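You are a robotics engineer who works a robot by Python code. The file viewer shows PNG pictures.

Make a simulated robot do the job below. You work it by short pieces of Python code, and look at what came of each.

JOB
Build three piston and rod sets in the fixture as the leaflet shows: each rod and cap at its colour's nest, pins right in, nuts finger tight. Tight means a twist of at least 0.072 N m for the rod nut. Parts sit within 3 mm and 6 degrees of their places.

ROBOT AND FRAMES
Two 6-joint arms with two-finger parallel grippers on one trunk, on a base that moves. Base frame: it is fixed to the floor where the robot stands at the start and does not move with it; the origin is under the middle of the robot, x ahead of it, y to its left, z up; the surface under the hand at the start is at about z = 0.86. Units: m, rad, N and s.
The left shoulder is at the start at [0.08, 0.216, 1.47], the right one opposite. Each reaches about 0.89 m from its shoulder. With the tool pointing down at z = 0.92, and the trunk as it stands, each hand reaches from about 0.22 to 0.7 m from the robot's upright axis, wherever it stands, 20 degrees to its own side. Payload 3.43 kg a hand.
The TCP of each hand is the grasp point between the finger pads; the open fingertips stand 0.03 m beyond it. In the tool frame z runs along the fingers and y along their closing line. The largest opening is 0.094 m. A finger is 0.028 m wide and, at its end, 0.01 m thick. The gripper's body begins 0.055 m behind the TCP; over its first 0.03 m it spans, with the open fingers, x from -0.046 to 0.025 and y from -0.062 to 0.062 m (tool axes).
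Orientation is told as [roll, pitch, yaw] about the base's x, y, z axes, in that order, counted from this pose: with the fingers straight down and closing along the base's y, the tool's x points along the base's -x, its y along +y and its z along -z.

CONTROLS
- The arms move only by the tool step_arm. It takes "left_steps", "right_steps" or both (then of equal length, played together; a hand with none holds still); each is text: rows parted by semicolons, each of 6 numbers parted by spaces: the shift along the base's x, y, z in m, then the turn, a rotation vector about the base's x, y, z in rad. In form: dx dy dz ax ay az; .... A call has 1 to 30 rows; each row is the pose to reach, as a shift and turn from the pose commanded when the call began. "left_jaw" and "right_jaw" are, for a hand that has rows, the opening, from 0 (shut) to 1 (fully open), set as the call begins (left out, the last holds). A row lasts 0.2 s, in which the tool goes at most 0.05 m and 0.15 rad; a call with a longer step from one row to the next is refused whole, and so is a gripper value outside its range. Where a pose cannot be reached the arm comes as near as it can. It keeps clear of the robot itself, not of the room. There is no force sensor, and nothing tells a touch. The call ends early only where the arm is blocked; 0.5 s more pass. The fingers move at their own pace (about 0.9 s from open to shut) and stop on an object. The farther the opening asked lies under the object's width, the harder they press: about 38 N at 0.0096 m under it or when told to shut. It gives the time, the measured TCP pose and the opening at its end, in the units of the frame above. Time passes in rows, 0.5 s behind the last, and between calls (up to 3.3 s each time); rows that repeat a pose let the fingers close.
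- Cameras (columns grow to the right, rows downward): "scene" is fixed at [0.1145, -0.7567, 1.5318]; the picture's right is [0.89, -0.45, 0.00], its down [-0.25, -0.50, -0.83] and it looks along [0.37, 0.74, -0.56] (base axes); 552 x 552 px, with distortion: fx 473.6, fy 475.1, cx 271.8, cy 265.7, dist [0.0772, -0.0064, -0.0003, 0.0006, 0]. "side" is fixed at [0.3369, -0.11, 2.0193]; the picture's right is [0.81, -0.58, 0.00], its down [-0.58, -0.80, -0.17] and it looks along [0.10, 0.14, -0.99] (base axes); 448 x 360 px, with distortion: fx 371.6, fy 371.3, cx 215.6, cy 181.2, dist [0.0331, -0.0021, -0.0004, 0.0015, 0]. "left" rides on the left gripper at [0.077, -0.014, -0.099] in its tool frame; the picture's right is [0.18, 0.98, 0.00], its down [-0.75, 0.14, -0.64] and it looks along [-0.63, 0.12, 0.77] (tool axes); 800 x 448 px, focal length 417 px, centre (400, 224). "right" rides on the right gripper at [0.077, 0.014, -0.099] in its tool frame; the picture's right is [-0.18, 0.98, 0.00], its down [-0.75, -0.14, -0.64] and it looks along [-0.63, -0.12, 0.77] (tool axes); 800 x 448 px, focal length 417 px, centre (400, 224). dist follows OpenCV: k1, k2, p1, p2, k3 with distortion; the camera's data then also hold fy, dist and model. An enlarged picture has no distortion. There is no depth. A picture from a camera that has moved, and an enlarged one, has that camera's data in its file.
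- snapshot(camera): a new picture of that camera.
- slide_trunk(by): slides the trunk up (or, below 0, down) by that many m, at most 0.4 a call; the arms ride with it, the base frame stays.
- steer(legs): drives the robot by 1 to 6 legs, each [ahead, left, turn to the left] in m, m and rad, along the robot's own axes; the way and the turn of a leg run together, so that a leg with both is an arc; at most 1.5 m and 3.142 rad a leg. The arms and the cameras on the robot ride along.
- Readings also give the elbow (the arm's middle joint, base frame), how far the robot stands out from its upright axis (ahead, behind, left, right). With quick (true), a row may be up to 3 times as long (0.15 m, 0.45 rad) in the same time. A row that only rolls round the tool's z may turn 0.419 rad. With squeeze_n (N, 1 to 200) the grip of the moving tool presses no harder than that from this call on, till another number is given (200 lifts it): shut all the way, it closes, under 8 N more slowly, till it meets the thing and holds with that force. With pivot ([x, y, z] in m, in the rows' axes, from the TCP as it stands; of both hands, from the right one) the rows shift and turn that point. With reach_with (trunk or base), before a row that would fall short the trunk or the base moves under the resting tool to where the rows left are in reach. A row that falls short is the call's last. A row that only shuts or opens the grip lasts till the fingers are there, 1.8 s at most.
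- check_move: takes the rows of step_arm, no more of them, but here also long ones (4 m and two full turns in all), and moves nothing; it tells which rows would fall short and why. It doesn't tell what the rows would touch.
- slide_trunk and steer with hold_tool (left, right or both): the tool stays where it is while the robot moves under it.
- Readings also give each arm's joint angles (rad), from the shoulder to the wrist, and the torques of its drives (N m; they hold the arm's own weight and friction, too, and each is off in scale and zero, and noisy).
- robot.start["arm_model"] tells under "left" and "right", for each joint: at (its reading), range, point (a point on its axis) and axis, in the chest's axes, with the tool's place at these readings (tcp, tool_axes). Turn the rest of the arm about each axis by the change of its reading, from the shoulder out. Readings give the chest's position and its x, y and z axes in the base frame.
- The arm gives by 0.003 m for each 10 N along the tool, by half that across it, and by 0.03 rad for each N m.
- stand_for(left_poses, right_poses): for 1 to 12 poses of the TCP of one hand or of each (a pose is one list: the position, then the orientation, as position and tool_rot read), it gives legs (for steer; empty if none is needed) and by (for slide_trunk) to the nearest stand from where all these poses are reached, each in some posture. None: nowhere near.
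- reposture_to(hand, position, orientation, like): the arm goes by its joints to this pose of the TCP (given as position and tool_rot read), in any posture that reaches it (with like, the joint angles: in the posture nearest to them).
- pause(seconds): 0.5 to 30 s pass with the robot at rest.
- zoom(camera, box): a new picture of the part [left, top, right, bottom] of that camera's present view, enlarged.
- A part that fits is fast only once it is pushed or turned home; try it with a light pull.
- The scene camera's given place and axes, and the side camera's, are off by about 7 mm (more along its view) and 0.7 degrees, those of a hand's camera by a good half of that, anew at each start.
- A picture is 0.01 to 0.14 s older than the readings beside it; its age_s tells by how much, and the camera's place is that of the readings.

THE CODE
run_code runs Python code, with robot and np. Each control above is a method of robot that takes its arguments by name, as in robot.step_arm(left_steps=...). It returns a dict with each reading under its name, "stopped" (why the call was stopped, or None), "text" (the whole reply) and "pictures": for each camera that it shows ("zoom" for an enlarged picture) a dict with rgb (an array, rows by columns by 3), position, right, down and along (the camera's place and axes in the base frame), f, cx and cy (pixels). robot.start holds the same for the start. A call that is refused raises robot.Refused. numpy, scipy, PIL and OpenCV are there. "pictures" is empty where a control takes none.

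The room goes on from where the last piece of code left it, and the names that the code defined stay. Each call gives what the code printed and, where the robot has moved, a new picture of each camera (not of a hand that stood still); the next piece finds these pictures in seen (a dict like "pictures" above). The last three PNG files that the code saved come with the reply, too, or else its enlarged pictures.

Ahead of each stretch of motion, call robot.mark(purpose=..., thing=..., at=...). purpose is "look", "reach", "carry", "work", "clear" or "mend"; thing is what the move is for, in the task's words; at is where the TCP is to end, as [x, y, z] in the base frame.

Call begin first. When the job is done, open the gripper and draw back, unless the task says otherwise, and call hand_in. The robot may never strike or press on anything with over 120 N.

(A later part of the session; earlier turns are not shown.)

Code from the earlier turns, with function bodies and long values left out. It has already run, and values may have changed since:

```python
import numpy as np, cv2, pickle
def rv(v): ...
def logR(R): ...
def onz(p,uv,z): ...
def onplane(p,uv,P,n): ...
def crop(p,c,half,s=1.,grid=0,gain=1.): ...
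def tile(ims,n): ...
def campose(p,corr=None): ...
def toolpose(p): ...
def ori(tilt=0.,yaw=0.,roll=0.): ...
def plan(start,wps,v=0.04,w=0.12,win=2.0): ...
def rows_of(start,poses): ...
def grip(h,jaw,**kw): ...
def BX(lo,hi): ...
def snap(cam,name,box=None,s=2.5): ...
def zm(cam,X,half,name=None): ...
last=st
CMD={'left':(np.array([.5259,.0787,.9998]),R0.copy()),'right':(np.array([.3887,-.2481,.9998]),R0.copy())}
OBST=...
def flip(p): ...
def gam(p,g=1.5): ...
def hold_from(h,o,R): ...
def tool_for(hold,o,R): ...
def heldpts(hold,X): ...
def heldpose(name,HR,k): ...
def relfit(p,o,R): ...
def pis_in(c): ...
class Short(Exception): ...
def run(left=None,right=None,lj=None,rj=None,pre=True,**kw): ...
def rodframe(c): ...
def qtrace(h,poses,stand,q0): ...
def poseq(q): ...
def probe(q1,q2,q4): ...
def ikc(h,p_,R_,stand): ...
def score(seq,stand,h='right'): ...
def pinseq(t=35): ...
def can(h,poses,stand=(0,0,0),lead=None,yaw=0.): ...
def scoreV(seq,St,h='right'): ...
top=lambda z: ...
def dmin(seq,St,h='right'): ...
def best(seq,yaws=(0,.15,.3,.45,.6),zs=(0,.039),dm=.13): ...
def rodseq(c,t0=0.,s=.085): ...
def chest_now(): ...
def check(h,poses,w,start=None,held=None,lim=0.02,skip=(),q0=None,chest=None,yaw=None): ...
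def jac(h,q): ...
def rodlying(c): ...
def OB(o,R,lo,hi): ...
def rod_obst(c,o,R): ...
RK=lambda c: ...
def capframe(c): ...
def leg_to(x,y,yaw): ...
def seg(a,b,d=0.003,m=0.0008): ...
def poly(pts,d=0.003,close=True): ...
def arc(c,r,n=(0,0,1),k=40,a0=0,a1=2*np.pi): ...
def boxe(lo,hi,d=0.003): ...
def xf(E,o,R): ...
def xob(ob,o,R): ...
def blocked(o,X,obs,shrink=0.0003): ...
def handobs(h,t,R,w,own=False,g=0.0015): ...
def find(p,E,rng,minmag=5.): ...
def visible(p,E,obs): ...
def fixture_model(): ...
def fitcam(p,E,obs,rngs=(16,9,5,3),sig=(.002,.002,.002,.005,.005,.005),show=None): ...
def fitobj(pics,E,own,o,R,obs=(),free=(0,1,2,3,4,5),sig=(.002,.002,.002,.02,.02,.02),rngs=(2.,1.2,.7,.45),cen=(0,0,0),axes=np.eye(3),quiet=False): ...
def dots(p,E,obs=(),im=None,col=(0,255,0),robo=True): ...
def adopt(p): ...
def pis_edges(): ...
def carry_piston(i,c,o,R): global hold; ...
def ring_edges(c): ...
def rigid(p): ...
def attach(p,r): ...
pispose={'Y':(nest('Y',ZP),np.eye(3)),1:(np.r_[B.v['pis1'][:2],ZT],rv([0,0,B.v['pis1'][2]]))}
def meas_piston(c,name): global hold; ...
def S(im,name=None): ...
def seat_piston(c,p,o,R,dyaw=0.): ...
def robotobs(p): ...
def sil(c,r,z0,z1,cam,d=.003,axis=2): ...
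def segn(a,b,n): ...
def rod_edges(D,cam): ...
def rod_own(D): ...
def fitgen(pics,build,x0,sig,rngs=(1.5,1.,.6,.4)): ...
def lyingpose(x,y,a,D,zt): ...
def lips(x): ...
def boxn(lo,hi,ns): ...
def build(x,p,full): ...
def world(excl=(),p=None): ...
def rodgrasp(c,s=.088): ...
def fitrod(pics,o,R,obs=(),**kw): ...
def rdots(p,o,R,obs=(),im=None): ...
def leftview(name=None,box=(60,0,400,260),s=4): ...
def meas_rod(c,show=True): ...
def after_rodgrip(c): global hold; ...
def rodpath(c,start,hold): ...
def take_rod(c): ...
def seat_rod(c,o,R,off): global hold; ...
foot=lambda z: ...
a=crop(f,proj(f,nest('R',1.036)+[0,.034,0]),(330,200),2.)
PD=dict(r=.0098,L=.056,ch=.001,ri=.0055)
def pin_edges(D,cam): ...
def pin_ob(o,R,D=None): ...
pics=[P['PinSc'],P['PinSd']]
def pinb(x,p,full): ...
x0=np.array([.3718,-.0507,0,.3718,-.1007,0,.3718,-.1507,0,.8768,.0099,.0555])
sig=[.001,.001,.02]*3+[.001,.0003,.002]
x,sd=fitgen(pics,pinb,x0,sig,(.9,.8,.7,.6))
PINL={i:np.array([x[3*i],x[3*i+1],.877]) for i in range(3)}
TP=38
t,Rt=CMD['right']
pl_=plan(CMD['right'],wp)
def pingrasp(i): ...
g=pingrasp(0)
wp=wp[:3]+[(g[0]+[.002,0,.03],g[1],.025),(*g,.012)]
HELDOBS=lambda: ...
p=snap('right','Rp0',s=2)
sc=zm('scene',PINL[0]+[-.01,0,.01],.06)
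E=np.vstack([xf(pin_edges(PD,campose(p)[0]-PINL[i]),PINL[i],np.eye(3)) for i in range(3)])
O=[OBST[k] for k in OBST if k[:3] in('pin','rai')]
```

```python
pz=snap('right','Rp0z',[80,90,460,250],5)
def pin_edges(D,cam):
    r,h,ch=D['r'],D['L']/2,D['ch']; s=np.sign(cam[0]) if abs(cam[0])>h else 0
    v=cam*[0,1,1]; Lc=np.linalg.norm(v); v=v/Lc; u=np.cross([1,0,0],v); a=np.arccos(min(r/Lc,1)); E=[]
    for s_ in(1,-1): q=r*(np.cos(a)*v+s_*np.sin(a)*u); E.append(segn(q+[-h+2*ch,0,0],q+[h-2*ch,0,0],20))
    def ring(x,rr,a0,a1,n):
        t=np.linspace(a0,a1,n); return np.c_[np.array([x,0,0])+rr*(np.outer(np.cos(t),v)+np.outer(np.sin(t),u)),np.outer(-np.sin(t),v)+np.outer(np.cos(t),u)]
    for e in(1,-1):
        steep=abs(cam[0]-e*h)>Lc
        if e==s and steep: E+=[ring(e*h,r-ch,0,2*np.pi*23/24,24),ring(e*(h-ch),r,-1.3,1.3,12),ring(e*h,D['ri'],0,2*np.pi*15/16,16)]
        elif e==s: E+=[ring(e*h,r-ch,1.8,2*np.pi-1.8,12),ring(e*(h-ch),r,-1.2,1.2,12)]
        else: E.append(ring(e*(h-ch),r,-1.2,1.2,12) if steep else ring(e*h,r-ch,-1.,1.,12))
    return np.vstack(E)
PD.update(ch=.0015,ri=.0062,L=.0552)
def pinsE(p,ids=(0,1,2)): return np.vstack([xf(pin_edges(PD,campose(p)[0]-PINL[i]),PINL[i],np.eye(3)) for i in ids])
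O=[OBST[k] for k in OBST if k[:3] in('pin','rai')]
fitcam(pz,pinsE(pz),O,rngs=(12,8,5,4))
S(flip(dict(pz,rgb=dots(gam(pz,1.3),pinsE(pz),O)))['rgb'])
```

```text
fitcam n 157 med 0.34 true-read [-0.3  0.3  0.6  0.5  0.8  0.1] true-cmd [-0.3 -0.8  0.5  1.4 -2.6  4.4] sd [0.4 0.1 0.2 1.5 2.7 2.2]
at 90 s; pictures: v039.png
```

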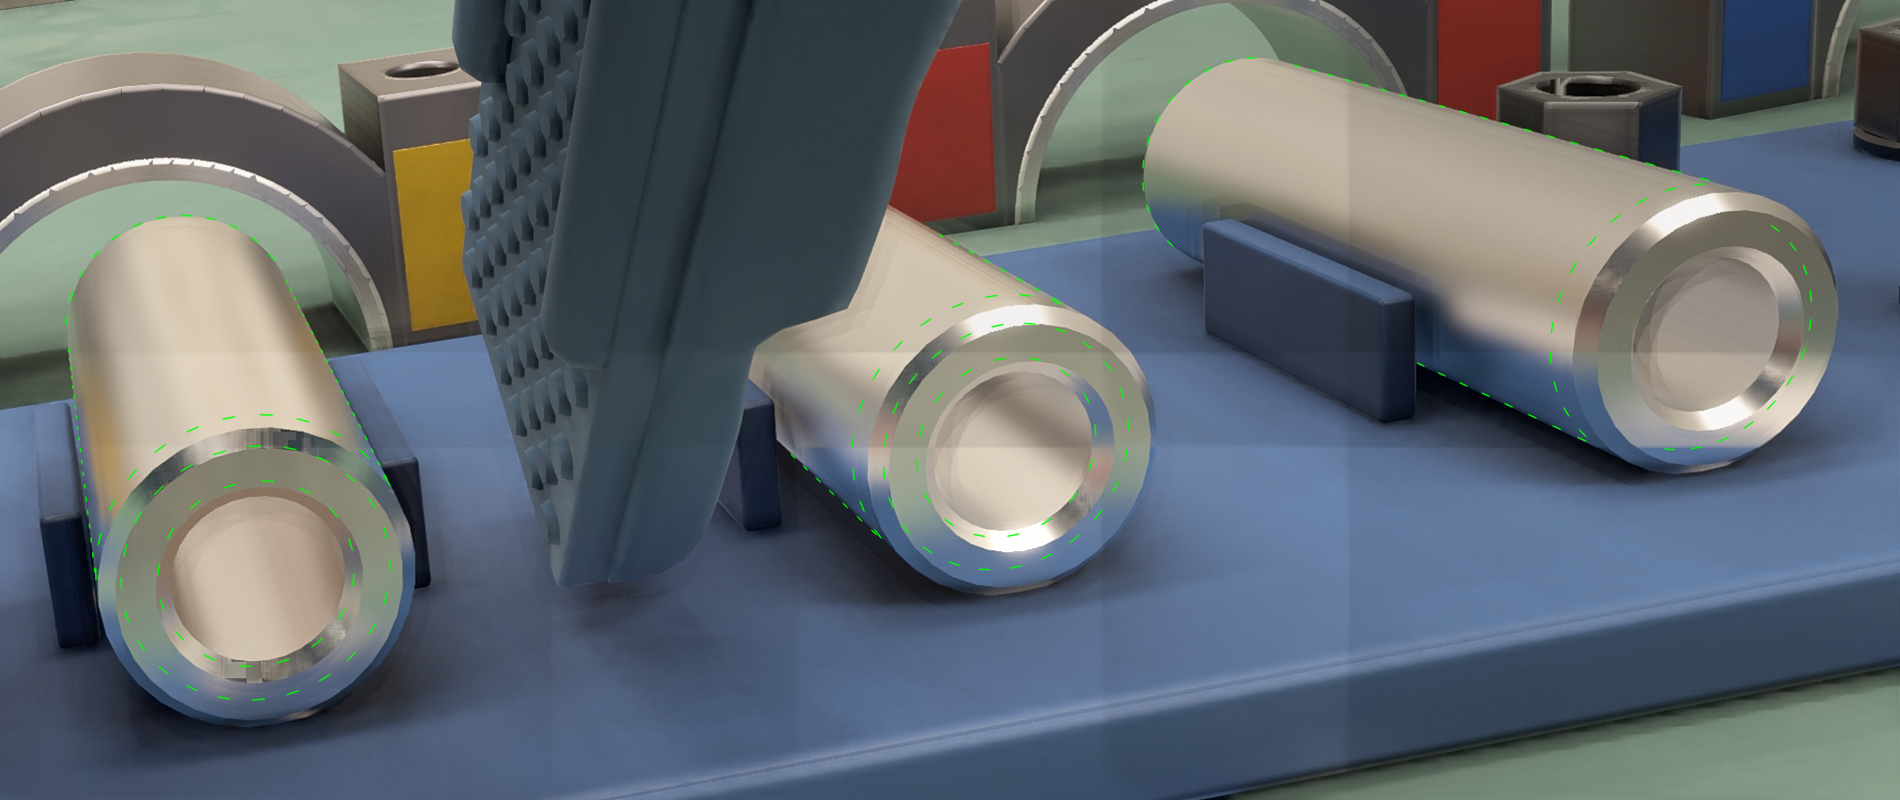

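```python
def pinb2(x,p,full):
    D=dict(PD,L=x[0],ch=x[1],ri=x[2],r=x[3]); E=[];O=[]
    for i in range(3):
        o=PINL[i]+[x[4+i],x[7],x[8]]; E.append(xf(pin_edges(D,campose(p)[0]-PINL[i]),o,np.eye(3))); O+=[pin_ob(o,np.eye(3),D)]
    return np.vstack(E),O+[OBST[k] for k in OBST if k[:3]=='rai']
xx=np.array([.058,.0013,.0062,.01,-.0003,-.0003,-.0003,0,0]); sg=[.002,.0005,.0005,.0002,.001,.001,.001,.0002,.0002]
for it in range(2):
    xx,sd=fitgen([pz]+pics,pinb2,xx,sg,(.8,.6,.5,.4)); print((1000*xx).round(2),(1000*sd).round(2))
    fitcam(pz,*pinb2(xx,pz,True),rngs=(6,4,3))
a=flip(dict(pz,rgb=dots(gam(pz,1.3),*pinb2(xx,pz,True))))['rgb']
S(a); S(tile([dots(q,*pinb2(xx,q,True)) for q in [crop(gam(pics[0],1.2),(240,210),(240,210),2.),crop(gam(pics[1],1.2),(200,190),(200,190),2.2)]],2))
```

```text
Traceback (most recent call last):
  File "code92", line 8, in <module>
    xx,sd=fitgen([pz]+pics,pinb2,xx,sg,(.8,.6,.5,.4)); print((1000*xx).round(2),(1000*sd).round(2))
          ~~~~~~^^^^^^^^^^^^^^^^^^^^^^^^^^^^^^^^^^^^^
  File "code56", line 48, in fitgen
    s_=least_squares(f,x,x_scale=1e-3,loss='cauchy',max_nfev=12); x=s_.x
  File "code56", line 47, in <lambda>
    f=lambda x:np.concatenate([w*((proj(p,build(x,p,False)[0][ok,:3])-uv)*N).sum(1)/s for p,ok,uv,N,w,s in Dd]+[(x-x0)/sig*1.5])
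                                          ~~~~~~~~~~~~~~~~~~~^^^^^^^
IndexError: boolean index did not match indexed array along axis 0; size of axis is 312 but size of corresponding boolean axis is 284
at 90 s; pictures: none, as the robot has not moved
```

```python
def pin_edges(D,cam):
    r,h,ch=D['r'],D['L']/2,D['ch']; s=np.sign(cam[0]) if abs(cam[0])>.029 else 0
    v=cam*[0,1,1]; Lc=np.linalg.norm(v); v=v/Lc; u=np.cross([1,0,0],v); a=np.arccos(min(r/Lc,1)); E=[]
    for s_ in(1,-1): q=r*(np.cos(a)*v+s_*np.sin(a)*u); E.append(segn(q+[-h+2*ch,0,0],q+[h-2*ch,0,0],20))
    def ring(x,rr,a0,a1,n):
        t=np.linspace(a0,a1,n); return np.c_[np.array([x,0,0])+rr*(np.outer(np.cos(t),v)+np.outer(np.sin(t),u)),np.outer(-np.sin(t),v)+np.outer(np.cos(t),u)]
    for e in(1,-1):
        steep=abs(cam[0]-e*.029)>.8*Lc
        if e==s and steep: E+=[ring(e*h,r-ch,0,2*np.pi*23/24,24),ring(e*(h-ch),r,-1.3,1.3,12),ring(e*h,D['ri'],0,2*np.pi*15/16,16)]
        elif e==s: E+=[ring(e*h,r-ch,1.8,2*np.pi-1.8,12),ring(e*(h-ch),r,-1.2,1.2,12)]
        else: E.append(ring(e*(h-ch),r,-1.2,1.2,12))
    return np.vstack(E)
for it in range(2):
    xx,sd=fitgen([pz]+pics,pinb2,xx,sg,(.8,.6,.5,.4)); print((1000*xx).round(2),(1000*sd).round(2))
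    fitcam(pz,*pinb2(xx,pz,True),rngs=(6,4,3))
a=flip(dict(pz,rgb=dots(gam(pz,1.3),*pinb2(xx,pz,True))))['rgb']
S(a); S(tile([dots(q,*pinb2(xx,q,True)) for q in [crop(gam(pics[0],1.2),(240,210),(240,210),2.),crop(gam(pics[1],1.2),(200,190),(200,190),2.2)]],2))
```

```text
[57.47  1.02  6.46 10.   -0.69 -0.75 -0.55  0.01  0.01] [0.14 0.03 0.04 0.02 0.1  0.08 0.08 0.03 0.04]
fitcam n 239 med 0.23 true-read [-0.3  0.3  0.6 -0.1  1.3 -0.7] true-cmd [-0.3 -0.8  0.5  0.7 -2.1  3.5] sd [0.2 0.  0.1 0.9 2.1 1.4]
[57.51  1.02  6.47  9.99 -0.74 -0.76 -0.57  0.05  0.05] [0.14 0.03 0.04 0.02 0.1  0.08 0.07 0.03 0.03]
fitcam n 240 med 0.23 true-read [-0.3  0.3  0.6 -0.3  1.6 -0.9] true-cmd [-0.3 -0.8  0.5  0.5 -1.8  3.3] sd [0.2 0.  0.1 0.9 2.1 1.4]
at 90 s; pictures: v040.png, v041.png
```

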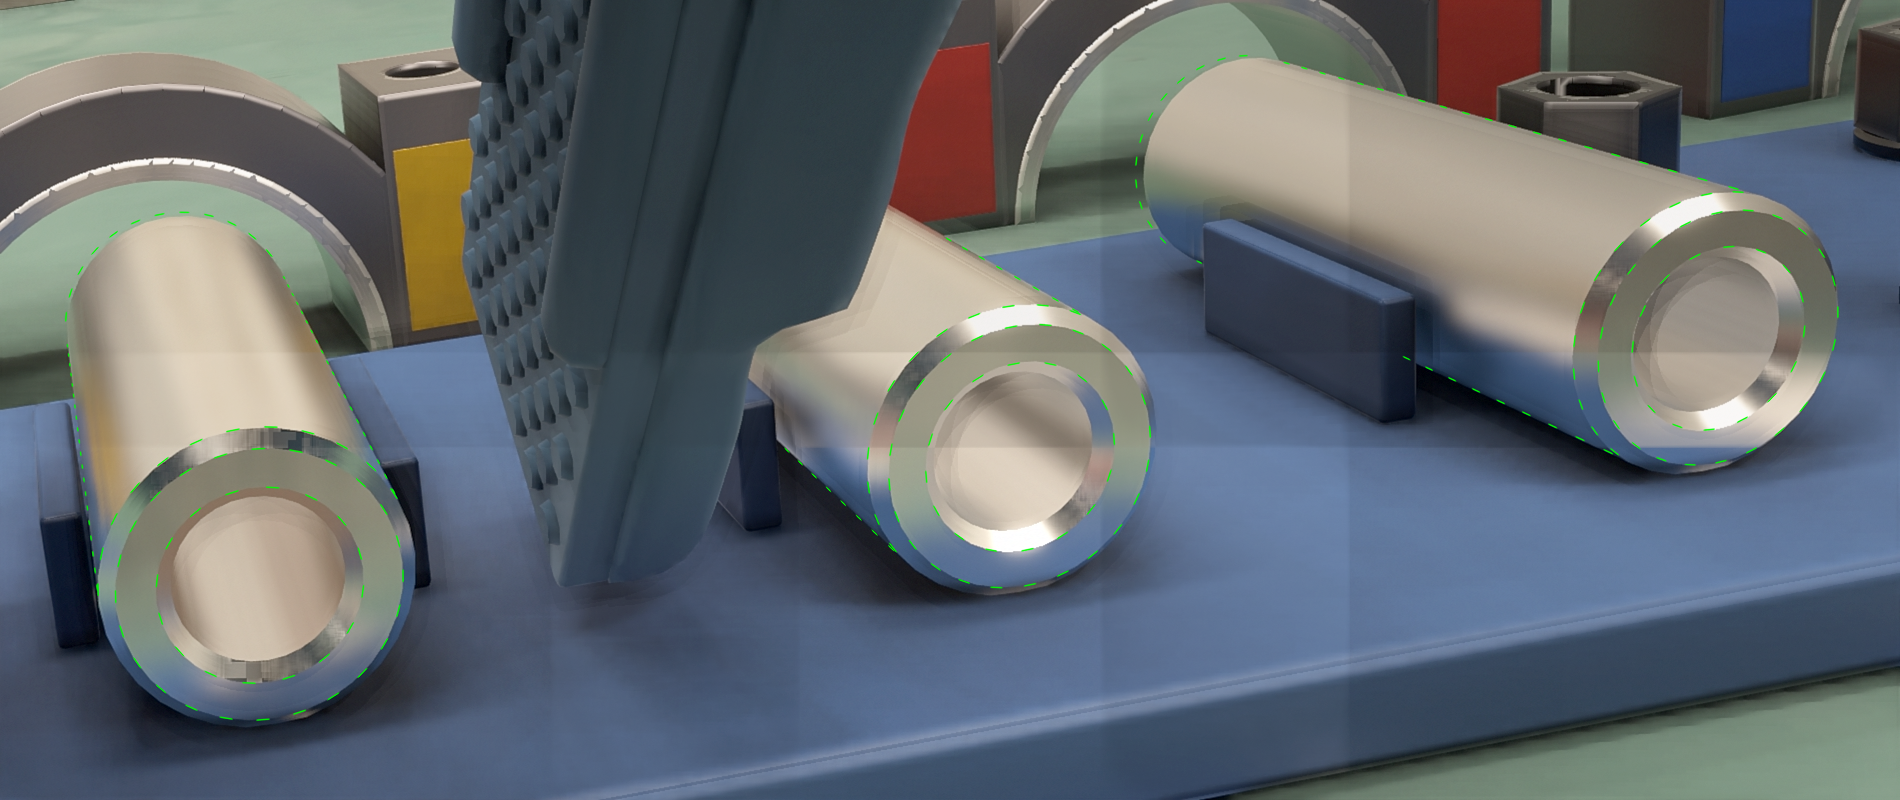

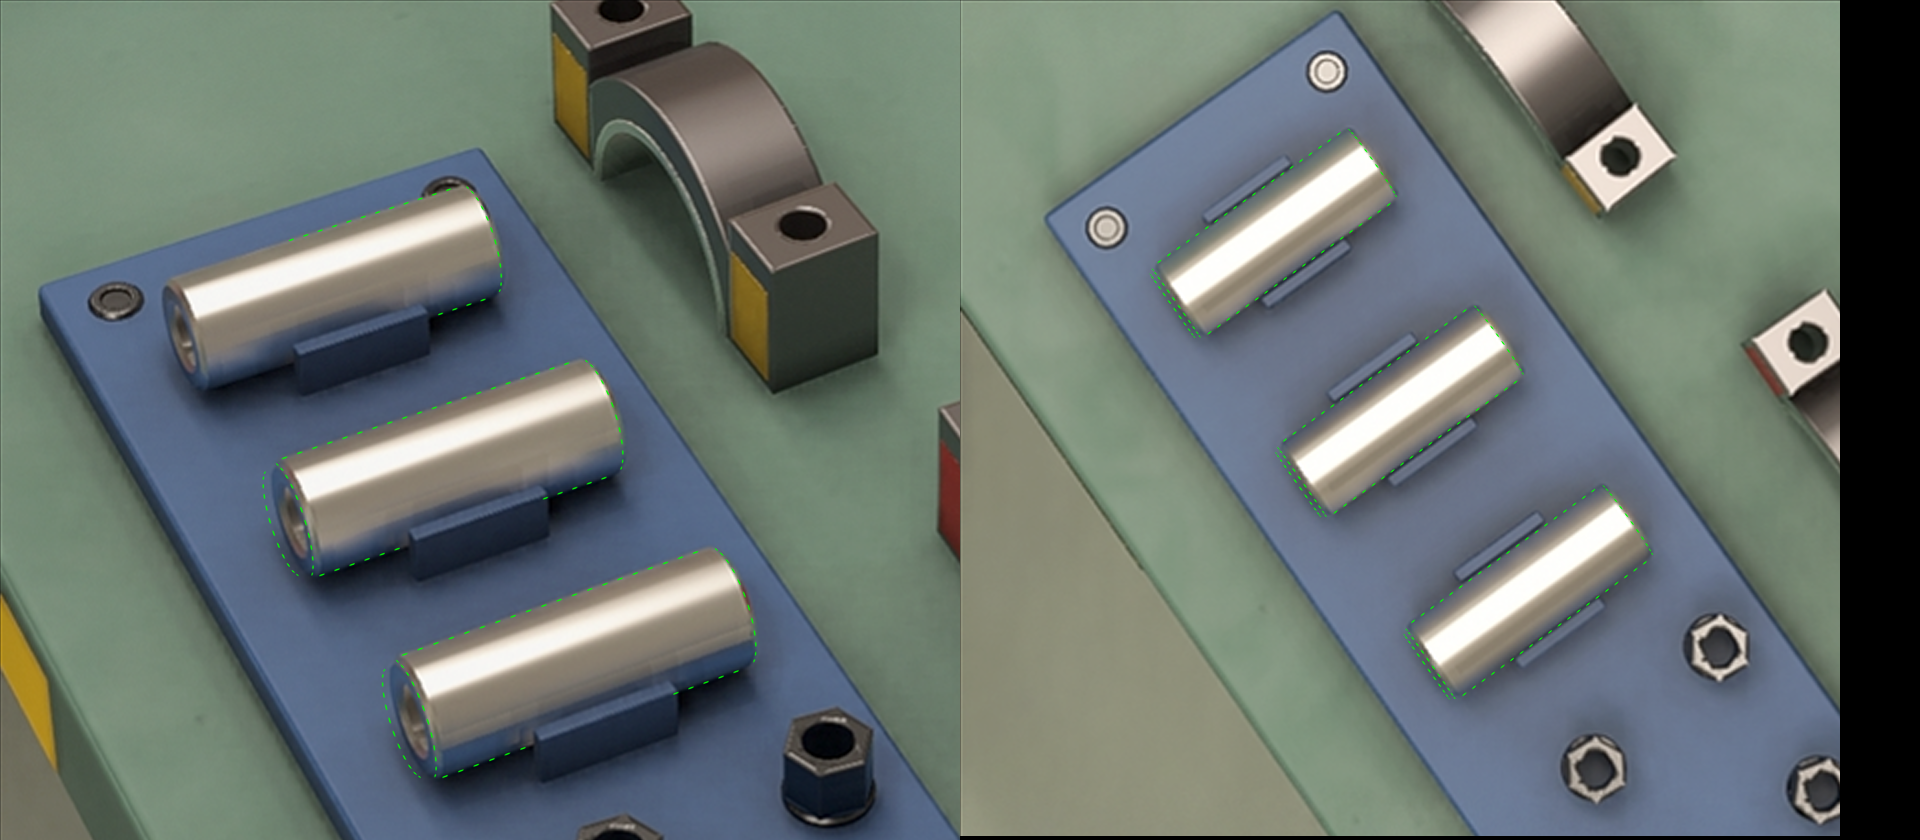

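```python
PD.update(L=.0552,ch=.00102,ri=.00647,r=.01)
print(pz['err'])
pz['err']=pz['err']+[.002,0,0,0,0,0]
fitcam(pz,pinsE(pz),O,rngs=(8,6,4,3),sig=(.004,.004,.004,.005,.005,.005))
S(flip(dict(pz,rgb=dots(gam(pz,1.3),pinsE(pz),O)))['rgb'])
pf=snap('right','Rp0f',[560,120,800,280],5); WE,WO=world(p=pf); fitcam(pf,WE,WO); S(flip(dict(pf,rgb=dots(gam(pf,1.3),WE,WO)))['rgb'])
```

```text
[-0.0003  0.0003  0.0006 -0.0003  0.0016 -0.0009]
fitcam n 244 med 0.22 true-read [ 1.9  0.3  0.5 -1.4  5.8 -4.7] true-cmd [ 1.9 -0.8  0.4 -0.6  2.5 -0.5] sd [0.2 0.  0.1 0.9 1.9 1.8]
fitcam n 173 med 0.43 true-read [-0.8  1.4 -0.6  0.7 -3.2 -5.7] true-cmd [-0.8  0.3 -0.7  1.6 -6.5 -1.4] sd [0.6 0.3 0.4 1.7 2.  0.9]
at 90 s; pictures: v042.png, v043.png
```

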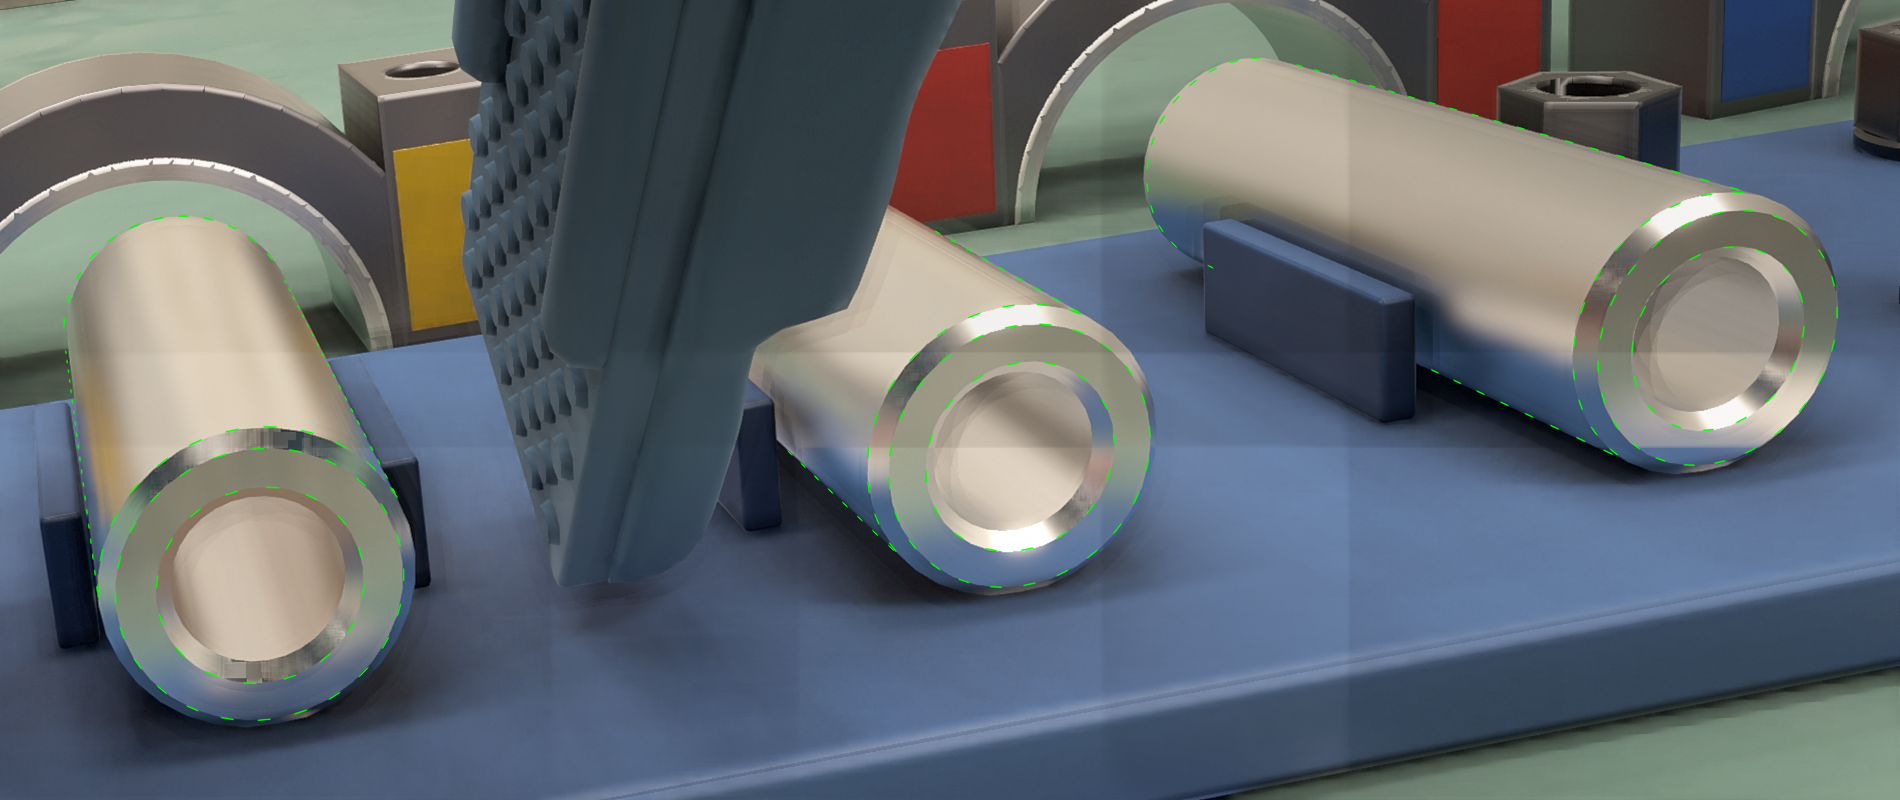

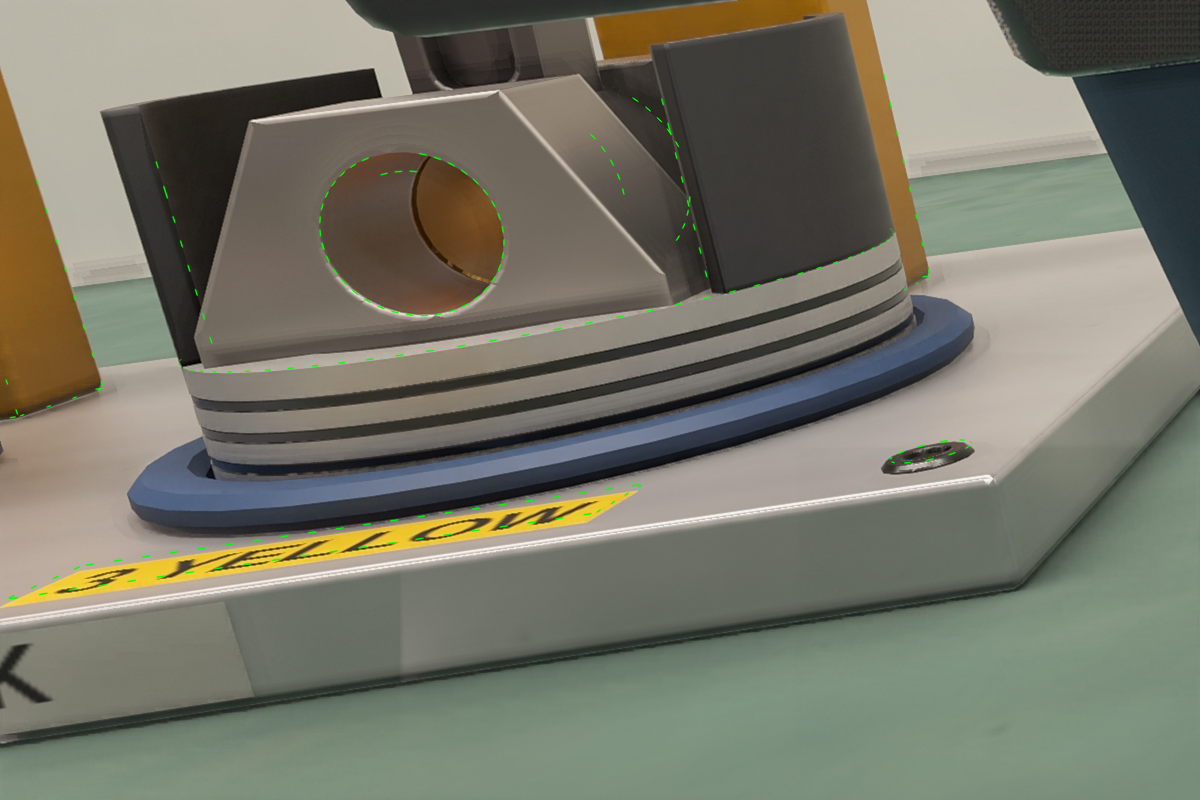

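```python
t,Rt=CMD['right']
run(right=[(t+[0,.0006,-.0004],Rt)],rj=0.)
if last['right_width']>.0215: grip('right',0.)
pz=snap('right','Rp0g',[80,90,460,250],5); pz['err']=pz['err']+[.002,0,0,0,0,0]
fitcam(pz,pinsE(pz,(1,2)),O,rngs=(10,8,6,4,3),sig=(.004,.004,.004,.005,.005,.005))
def fitpin(pics,o,R,obs=(),rngs=(1.2,.8,.5,.35),sig=(.002,.002,.002,.02,.02),quiet=False):
    E0={id(p):pin_edges(PD,R.T@(campose(p)[0]-o)) for p in pics}
    pose=lambda x:(o+x[:3],rv([0,x[3],x[4]])@R)
    x,sd=fitgen(pics,lambda x,p,full:(xf(E0[id(p)],*pose(x)),list(obs)+[pin_ob(*pose(x))] if full else []),np.zeros(5),sig,rngs)
    if not quiet: print('pin shift',(1000*x).round(2),'sd',(1000*sd).round(2))
    return pose(x)
def pdots(p,o,R,obs=(),im=None): return dots(p,xf(pin_edges(PD,R.T@(campose(p)[0]-o)),o,R),list(obs)+[pin_ob(o,R)],im=im)
o,R=fitpin([pz],PINL[0],np.eye(3),O[3:],sig=(.0005,.001,.001,.01,.01))
S(flip(dict(pz,rgb=pdots(gam(pz,1.3),o,R,im=dots(gam(pz,1.3),pinsE(pz,(1,2)),O))))['rgb'])
tt,RR=toolpose(pz); pinrel=(RR.T@(o-tt),RR.T@R); print(o-tt, pinrel[0])
```

```text
right t 91.2 cmd [ 0.3407 -0.0497  0.9014] err mm [ 0.9 -0.3  1.3] mrad [ 0.8 -3.8  3.6] w 0.0263 q [-0.02 -0.15  0.    2.42 -0.16 -1.62  0.2 ] tq [ 0.14  4.89 -0.05  5.03 -0.02  0.51  0.07]
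right t 91.5 cmd [ 0.3407 -0.0497  0.9014] err mm [ 0.9 -0.2  1.3] mrad [ 0.8 -3.8  3.6] w 0.0263 q [-0.02 -0.15  0.    2.42 -0.16 -1.62  0.2 ] tq [ 0.14  4.78 -0.01  5.07 -0.01  0.46  0.05]
fitcam n 122 med 0.21 true-read [ 0.5 -0.6 -0.6 -2.3 -0.7  6.5] true-cmd [ 1.3 -0.6  0.1 -1.2 -4.3 10.5] sd [0.6 0.2 0.3 2.  2.9 5.3]
pin shift [-0.13  0.17 -0.   -5.5   7.4 ] sd [0.29 0.04 0.12 2.79 1.76]
[ 0.0295  0.0002 -0.0245] [-0.008  -0.0001  0.0375]
at 92 s; pictures: scene, right, side, v044.png
```

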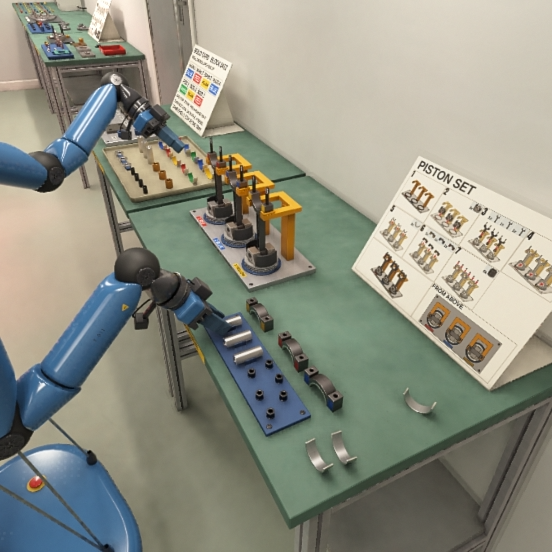

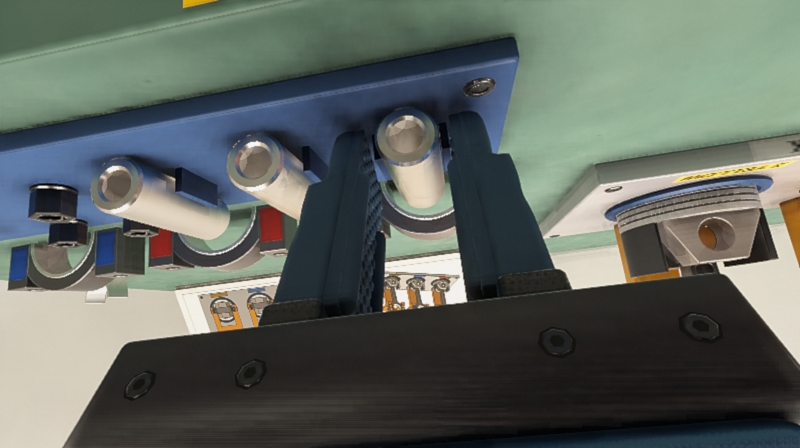

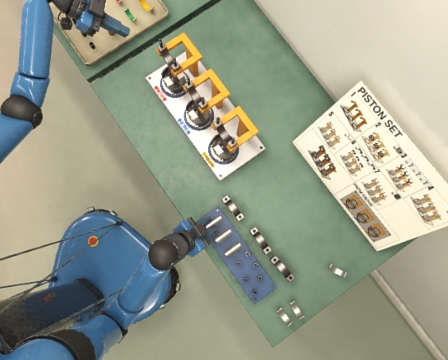

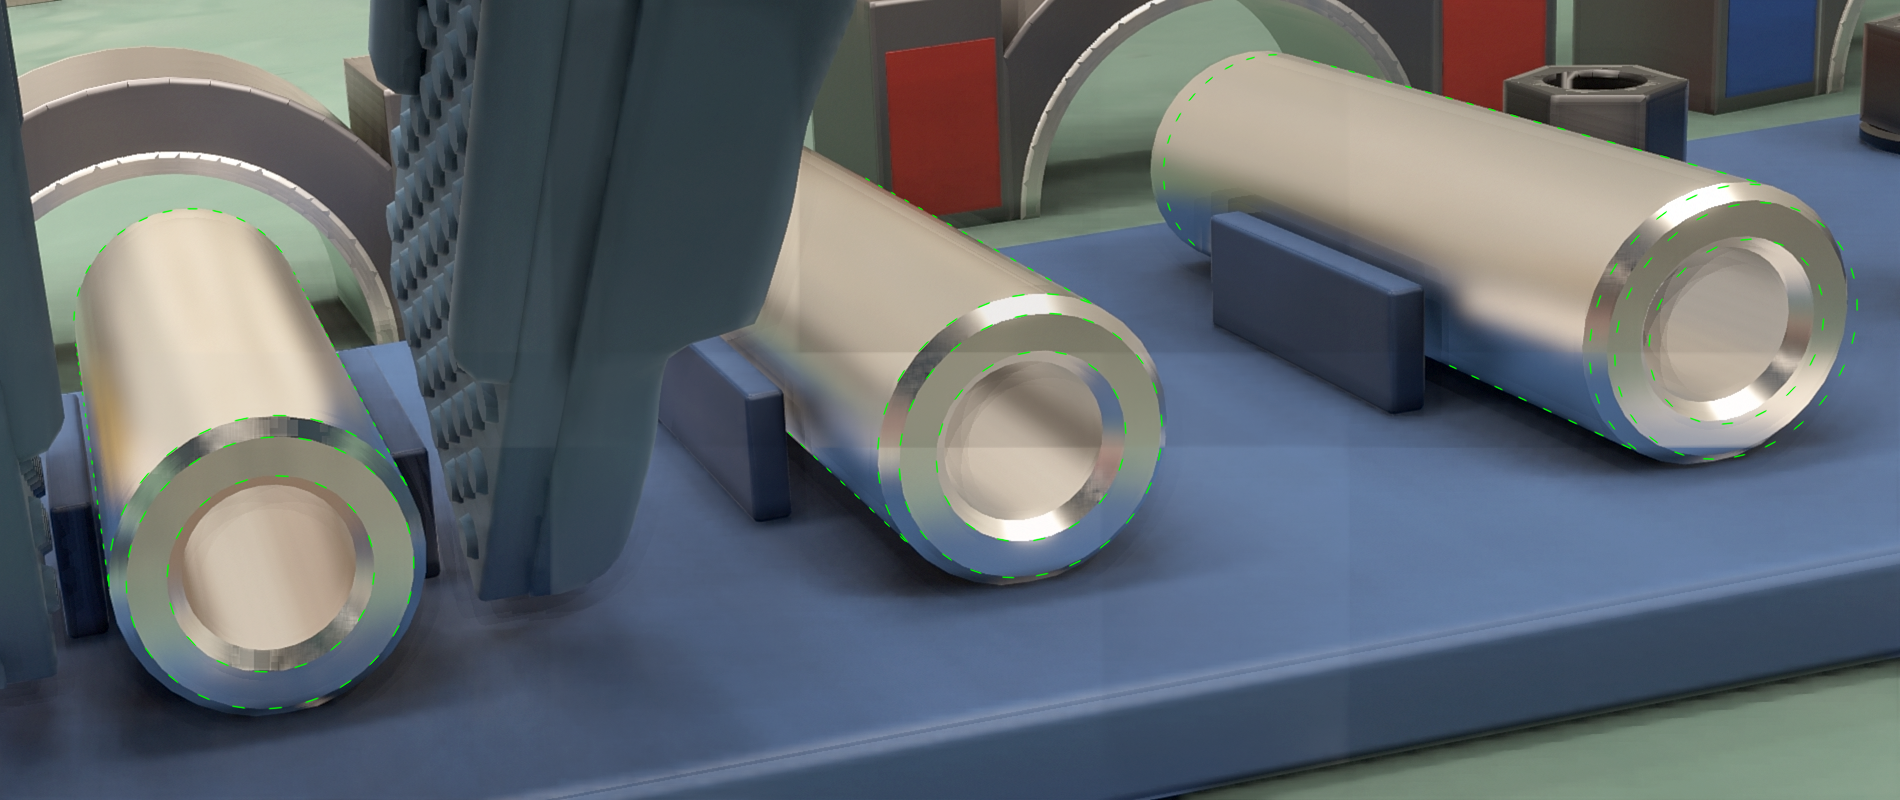

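```python
t,Rt=CMD['right']; tg=t+[-.0033,0,0]
robot.mark(purpose='mend',thing='pin',at=tg.tolist())
run(right=[(t,Rt),(t,Rt),(tg,Rt)],rj=.33)
grip('right',0.)
pz=snap('right','Rp0g',[80,90,460,250],5); pz['err']=pz['err']+[.001,0,0,0,0,0]
fitcam(pz,pinsE(pz,(1,2)),O,rngs=(16,12,8,6,4,3),sig=(.004,.004,.004,.005,.005,.005))
o,R=fitpin([pz],PINL[0],np.eye(3),O[3:],sig=(.0005,.001,.001,.01,.01))
S(flip(dict(pz,rgb=pdots(gam(pz,1.3),o,R,im=dots(gam(pz,1.3),pinsE(pz,(1,2)),O))))['rgb'])
tt,RR=toolpose(pz); pinrel=(RR.T@(o-tt),RR.T@R); print(o-tt, pinrel[0])
```

```text
right t 92.9 cmd [ 0.3374 -0.0497  0.9014] err mm [ 1.5 -0.5  1.4] mrad [ 0.  -3.8  3. ] w 0.0315 q [-0.02 -0.16  0.    2.43 -0.17 -1.62  0.21] tq [ 0.7   5.1  -0.04  5.37 -0.08  0.84  0.02]
right t 93.7 cmd [ 0.3374 -0.0497  0.9014] err mm [ 1.6 -0.5  1.2] mrad [ 0.  -5.8  3. ] w 0.019 q [-0.02 -0.16  0.    2.43 -0.17 -1.62  0.21] tq [ 0.27  4.86 -0.02  5.4  -0.17  0.84  0.06]
fitcam n 151 med 0.20 true-read [ 1.1 -0.2 -1.  -3.6  8.3 -7.3] true-cmd [ 1.9 -0.4 -0.3 -2.1  2.8 -4.4] sd [0.4 0.1 0.2 1.5 1.8 2.2]
pin shift [  0.47  -0.05  -0.15   3.14 -10.36] sd [0.47 0.09 0.19 3.29 2.85]
[ 0.0328 -0.0002 -0.0242] [-0.011  -0.      0.0392]
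at 94 s; pictures: scene, right, side, v045.png
```

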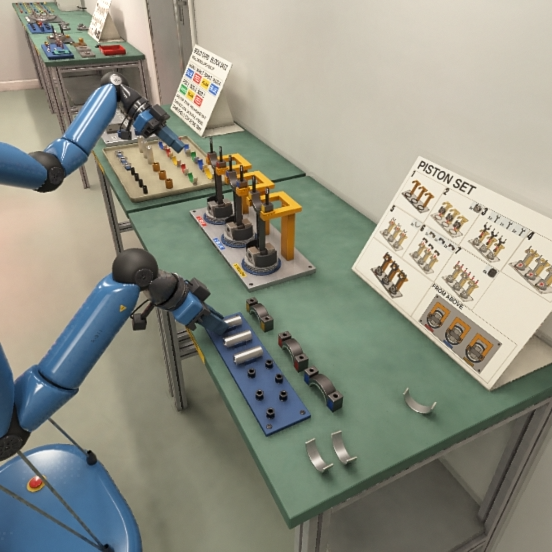

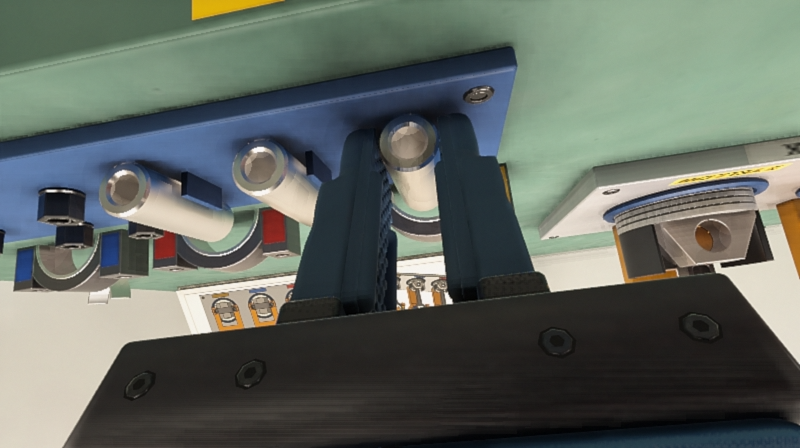

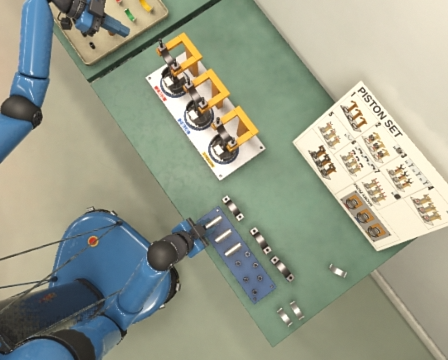

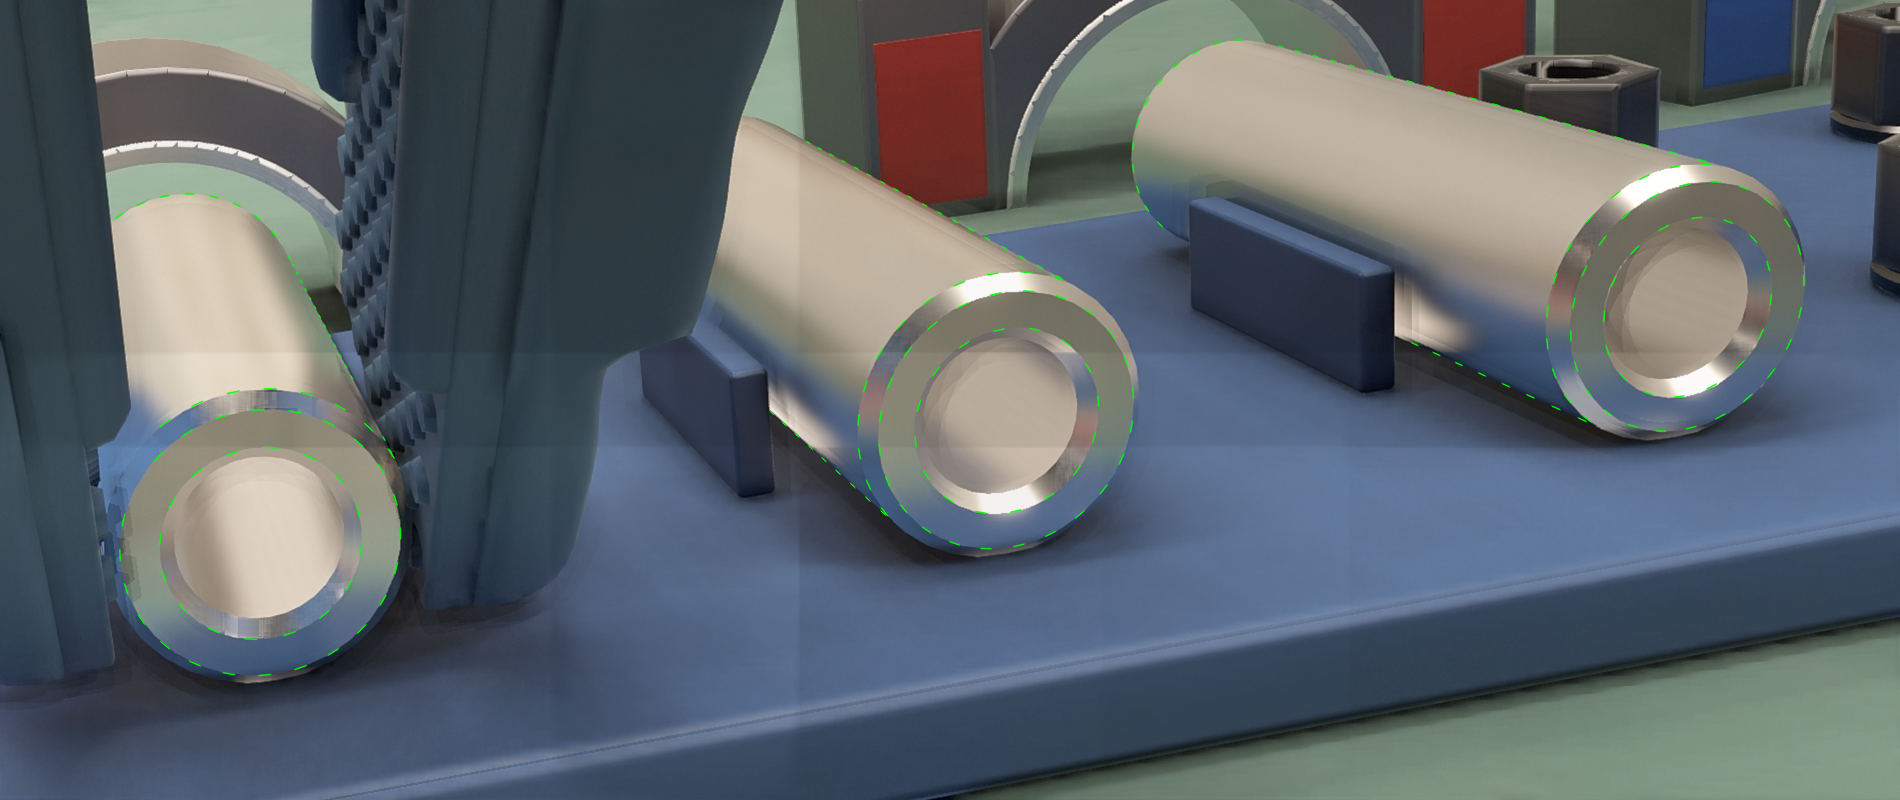

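```python
hold=hold_from('right',CMD['right'][0]+[.0328,-.0002,-.0242],np.eye(3))
pp=np.array([[x_,.01*np.cos(a),.01*np.sin(a)] for x_ in(-.0276,-.014,0,.014,.0276) for a in np.arange(8)*np.pi/4])
def bore(c): o,R=pispose[c]; return o+R@[-.0293,0,.0302],R
def pinat(c,depth,dy=0,dz=0):
    b,R=bore(c); return b+R@[depth-PD['L']/2,dy,dz],R
for c in 'YBR': print(c,bore(c)[0].round(4),np.degrees(logR(bore(c)[1])).round(2))
def pinpath(c,start,hold,gap=.005):
    hv=tool_for(hold,*pinat(c,-gap)); g_=start[0]
    return [(g_+[0,0,.03],start[1],.015),([g_[0]+.025,max(g_[1]+.06,(g_[1]+hv[0][1])/2-.02),.942],start[1]),(hv[0]+[-.02,-.015,.004],hv[1],.04),(*hv,.012)]
pl_=plan(CMD['right'],pinpath('Y',CMD['right'],hold)); check('right',pl_,.02,held=heldpts(hold,pp),skip=['pin0'])
```

```text
Y [0.5005 0.1198 0.9037] [0. 0. 0.]
B [0.5012 0.2549 0.9037] [0. 0. 0.]
R [0.5001 0.3896 0.9037] [0. 0. 0.]
11 rows; ik err 0.0000 margin 0.10 maxdq 0.11 q [-0.37  0.3   0.    1.96 -0.37 -1.69  0.47] | held-pisY -6.7@11, held-tray 1.4@1, held-rail0+1 2.4@1, held-rail0-1 2.6@1, finger-tray 3.4@1, finger-rail0+1 4.8@1, finger-rail0-1 4.8@1, held-table 8.7@1, finger-table 10.7@1, held-plate 16.2@11, finger-rail1+1 17.3@1, held-capY 19.1@5
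at 94 s; pictures: none, as the robot has not moved
```

```python
for k in ['pin0']: OBST.pop(k)
robot.mark(purpose='carry',thing='pin',at=tool_for(hold,*pinat('Y',.025))[0].tolist())
run(right=pl_)
def HELDOBS(): t,Rt=CMD['right']; return [pin_ob(t+Rt@hold[0],Rt@hold[1])]
t,Rt=CMD['right']; o,R=t+Rt@hold[0],Rt@hold[1]
pr=snap('right','Rv',[200,60,620,330],4); WE,WO=world(p=pr); 
sc=zm('scene',bore('Y')[0]+[-.012,0,0],.04)
S(flip(dict(pr,rgb=pdots(gam(pr,1.3),o,R,WO,im=dots(gam(pr,1.3),WE,WO+HELDOBS()))))['rgb'])
sc2=crop(gam(sc,1.3),(276,276),(276,276),2); S(pdots(sc2,o,R,WO,im=dots(sc2,WE,WO+HELDOBS())))
```

```text
right t 96.3 cmd [0.4351 0.12   0.9279] err mm [ 0.6 -1.6  0.4] mrad [ 0.8 -1.8  6.6] w 0.019 q [-0.36  0.3   0.    1.96 -0.36 -1.68  0.46] tq [ 0.23 13.26 -0.07  5.63 -0.41  0.92  0.08]
at 96 s; pictures: scene, right, side, v046.png, v047.png
```

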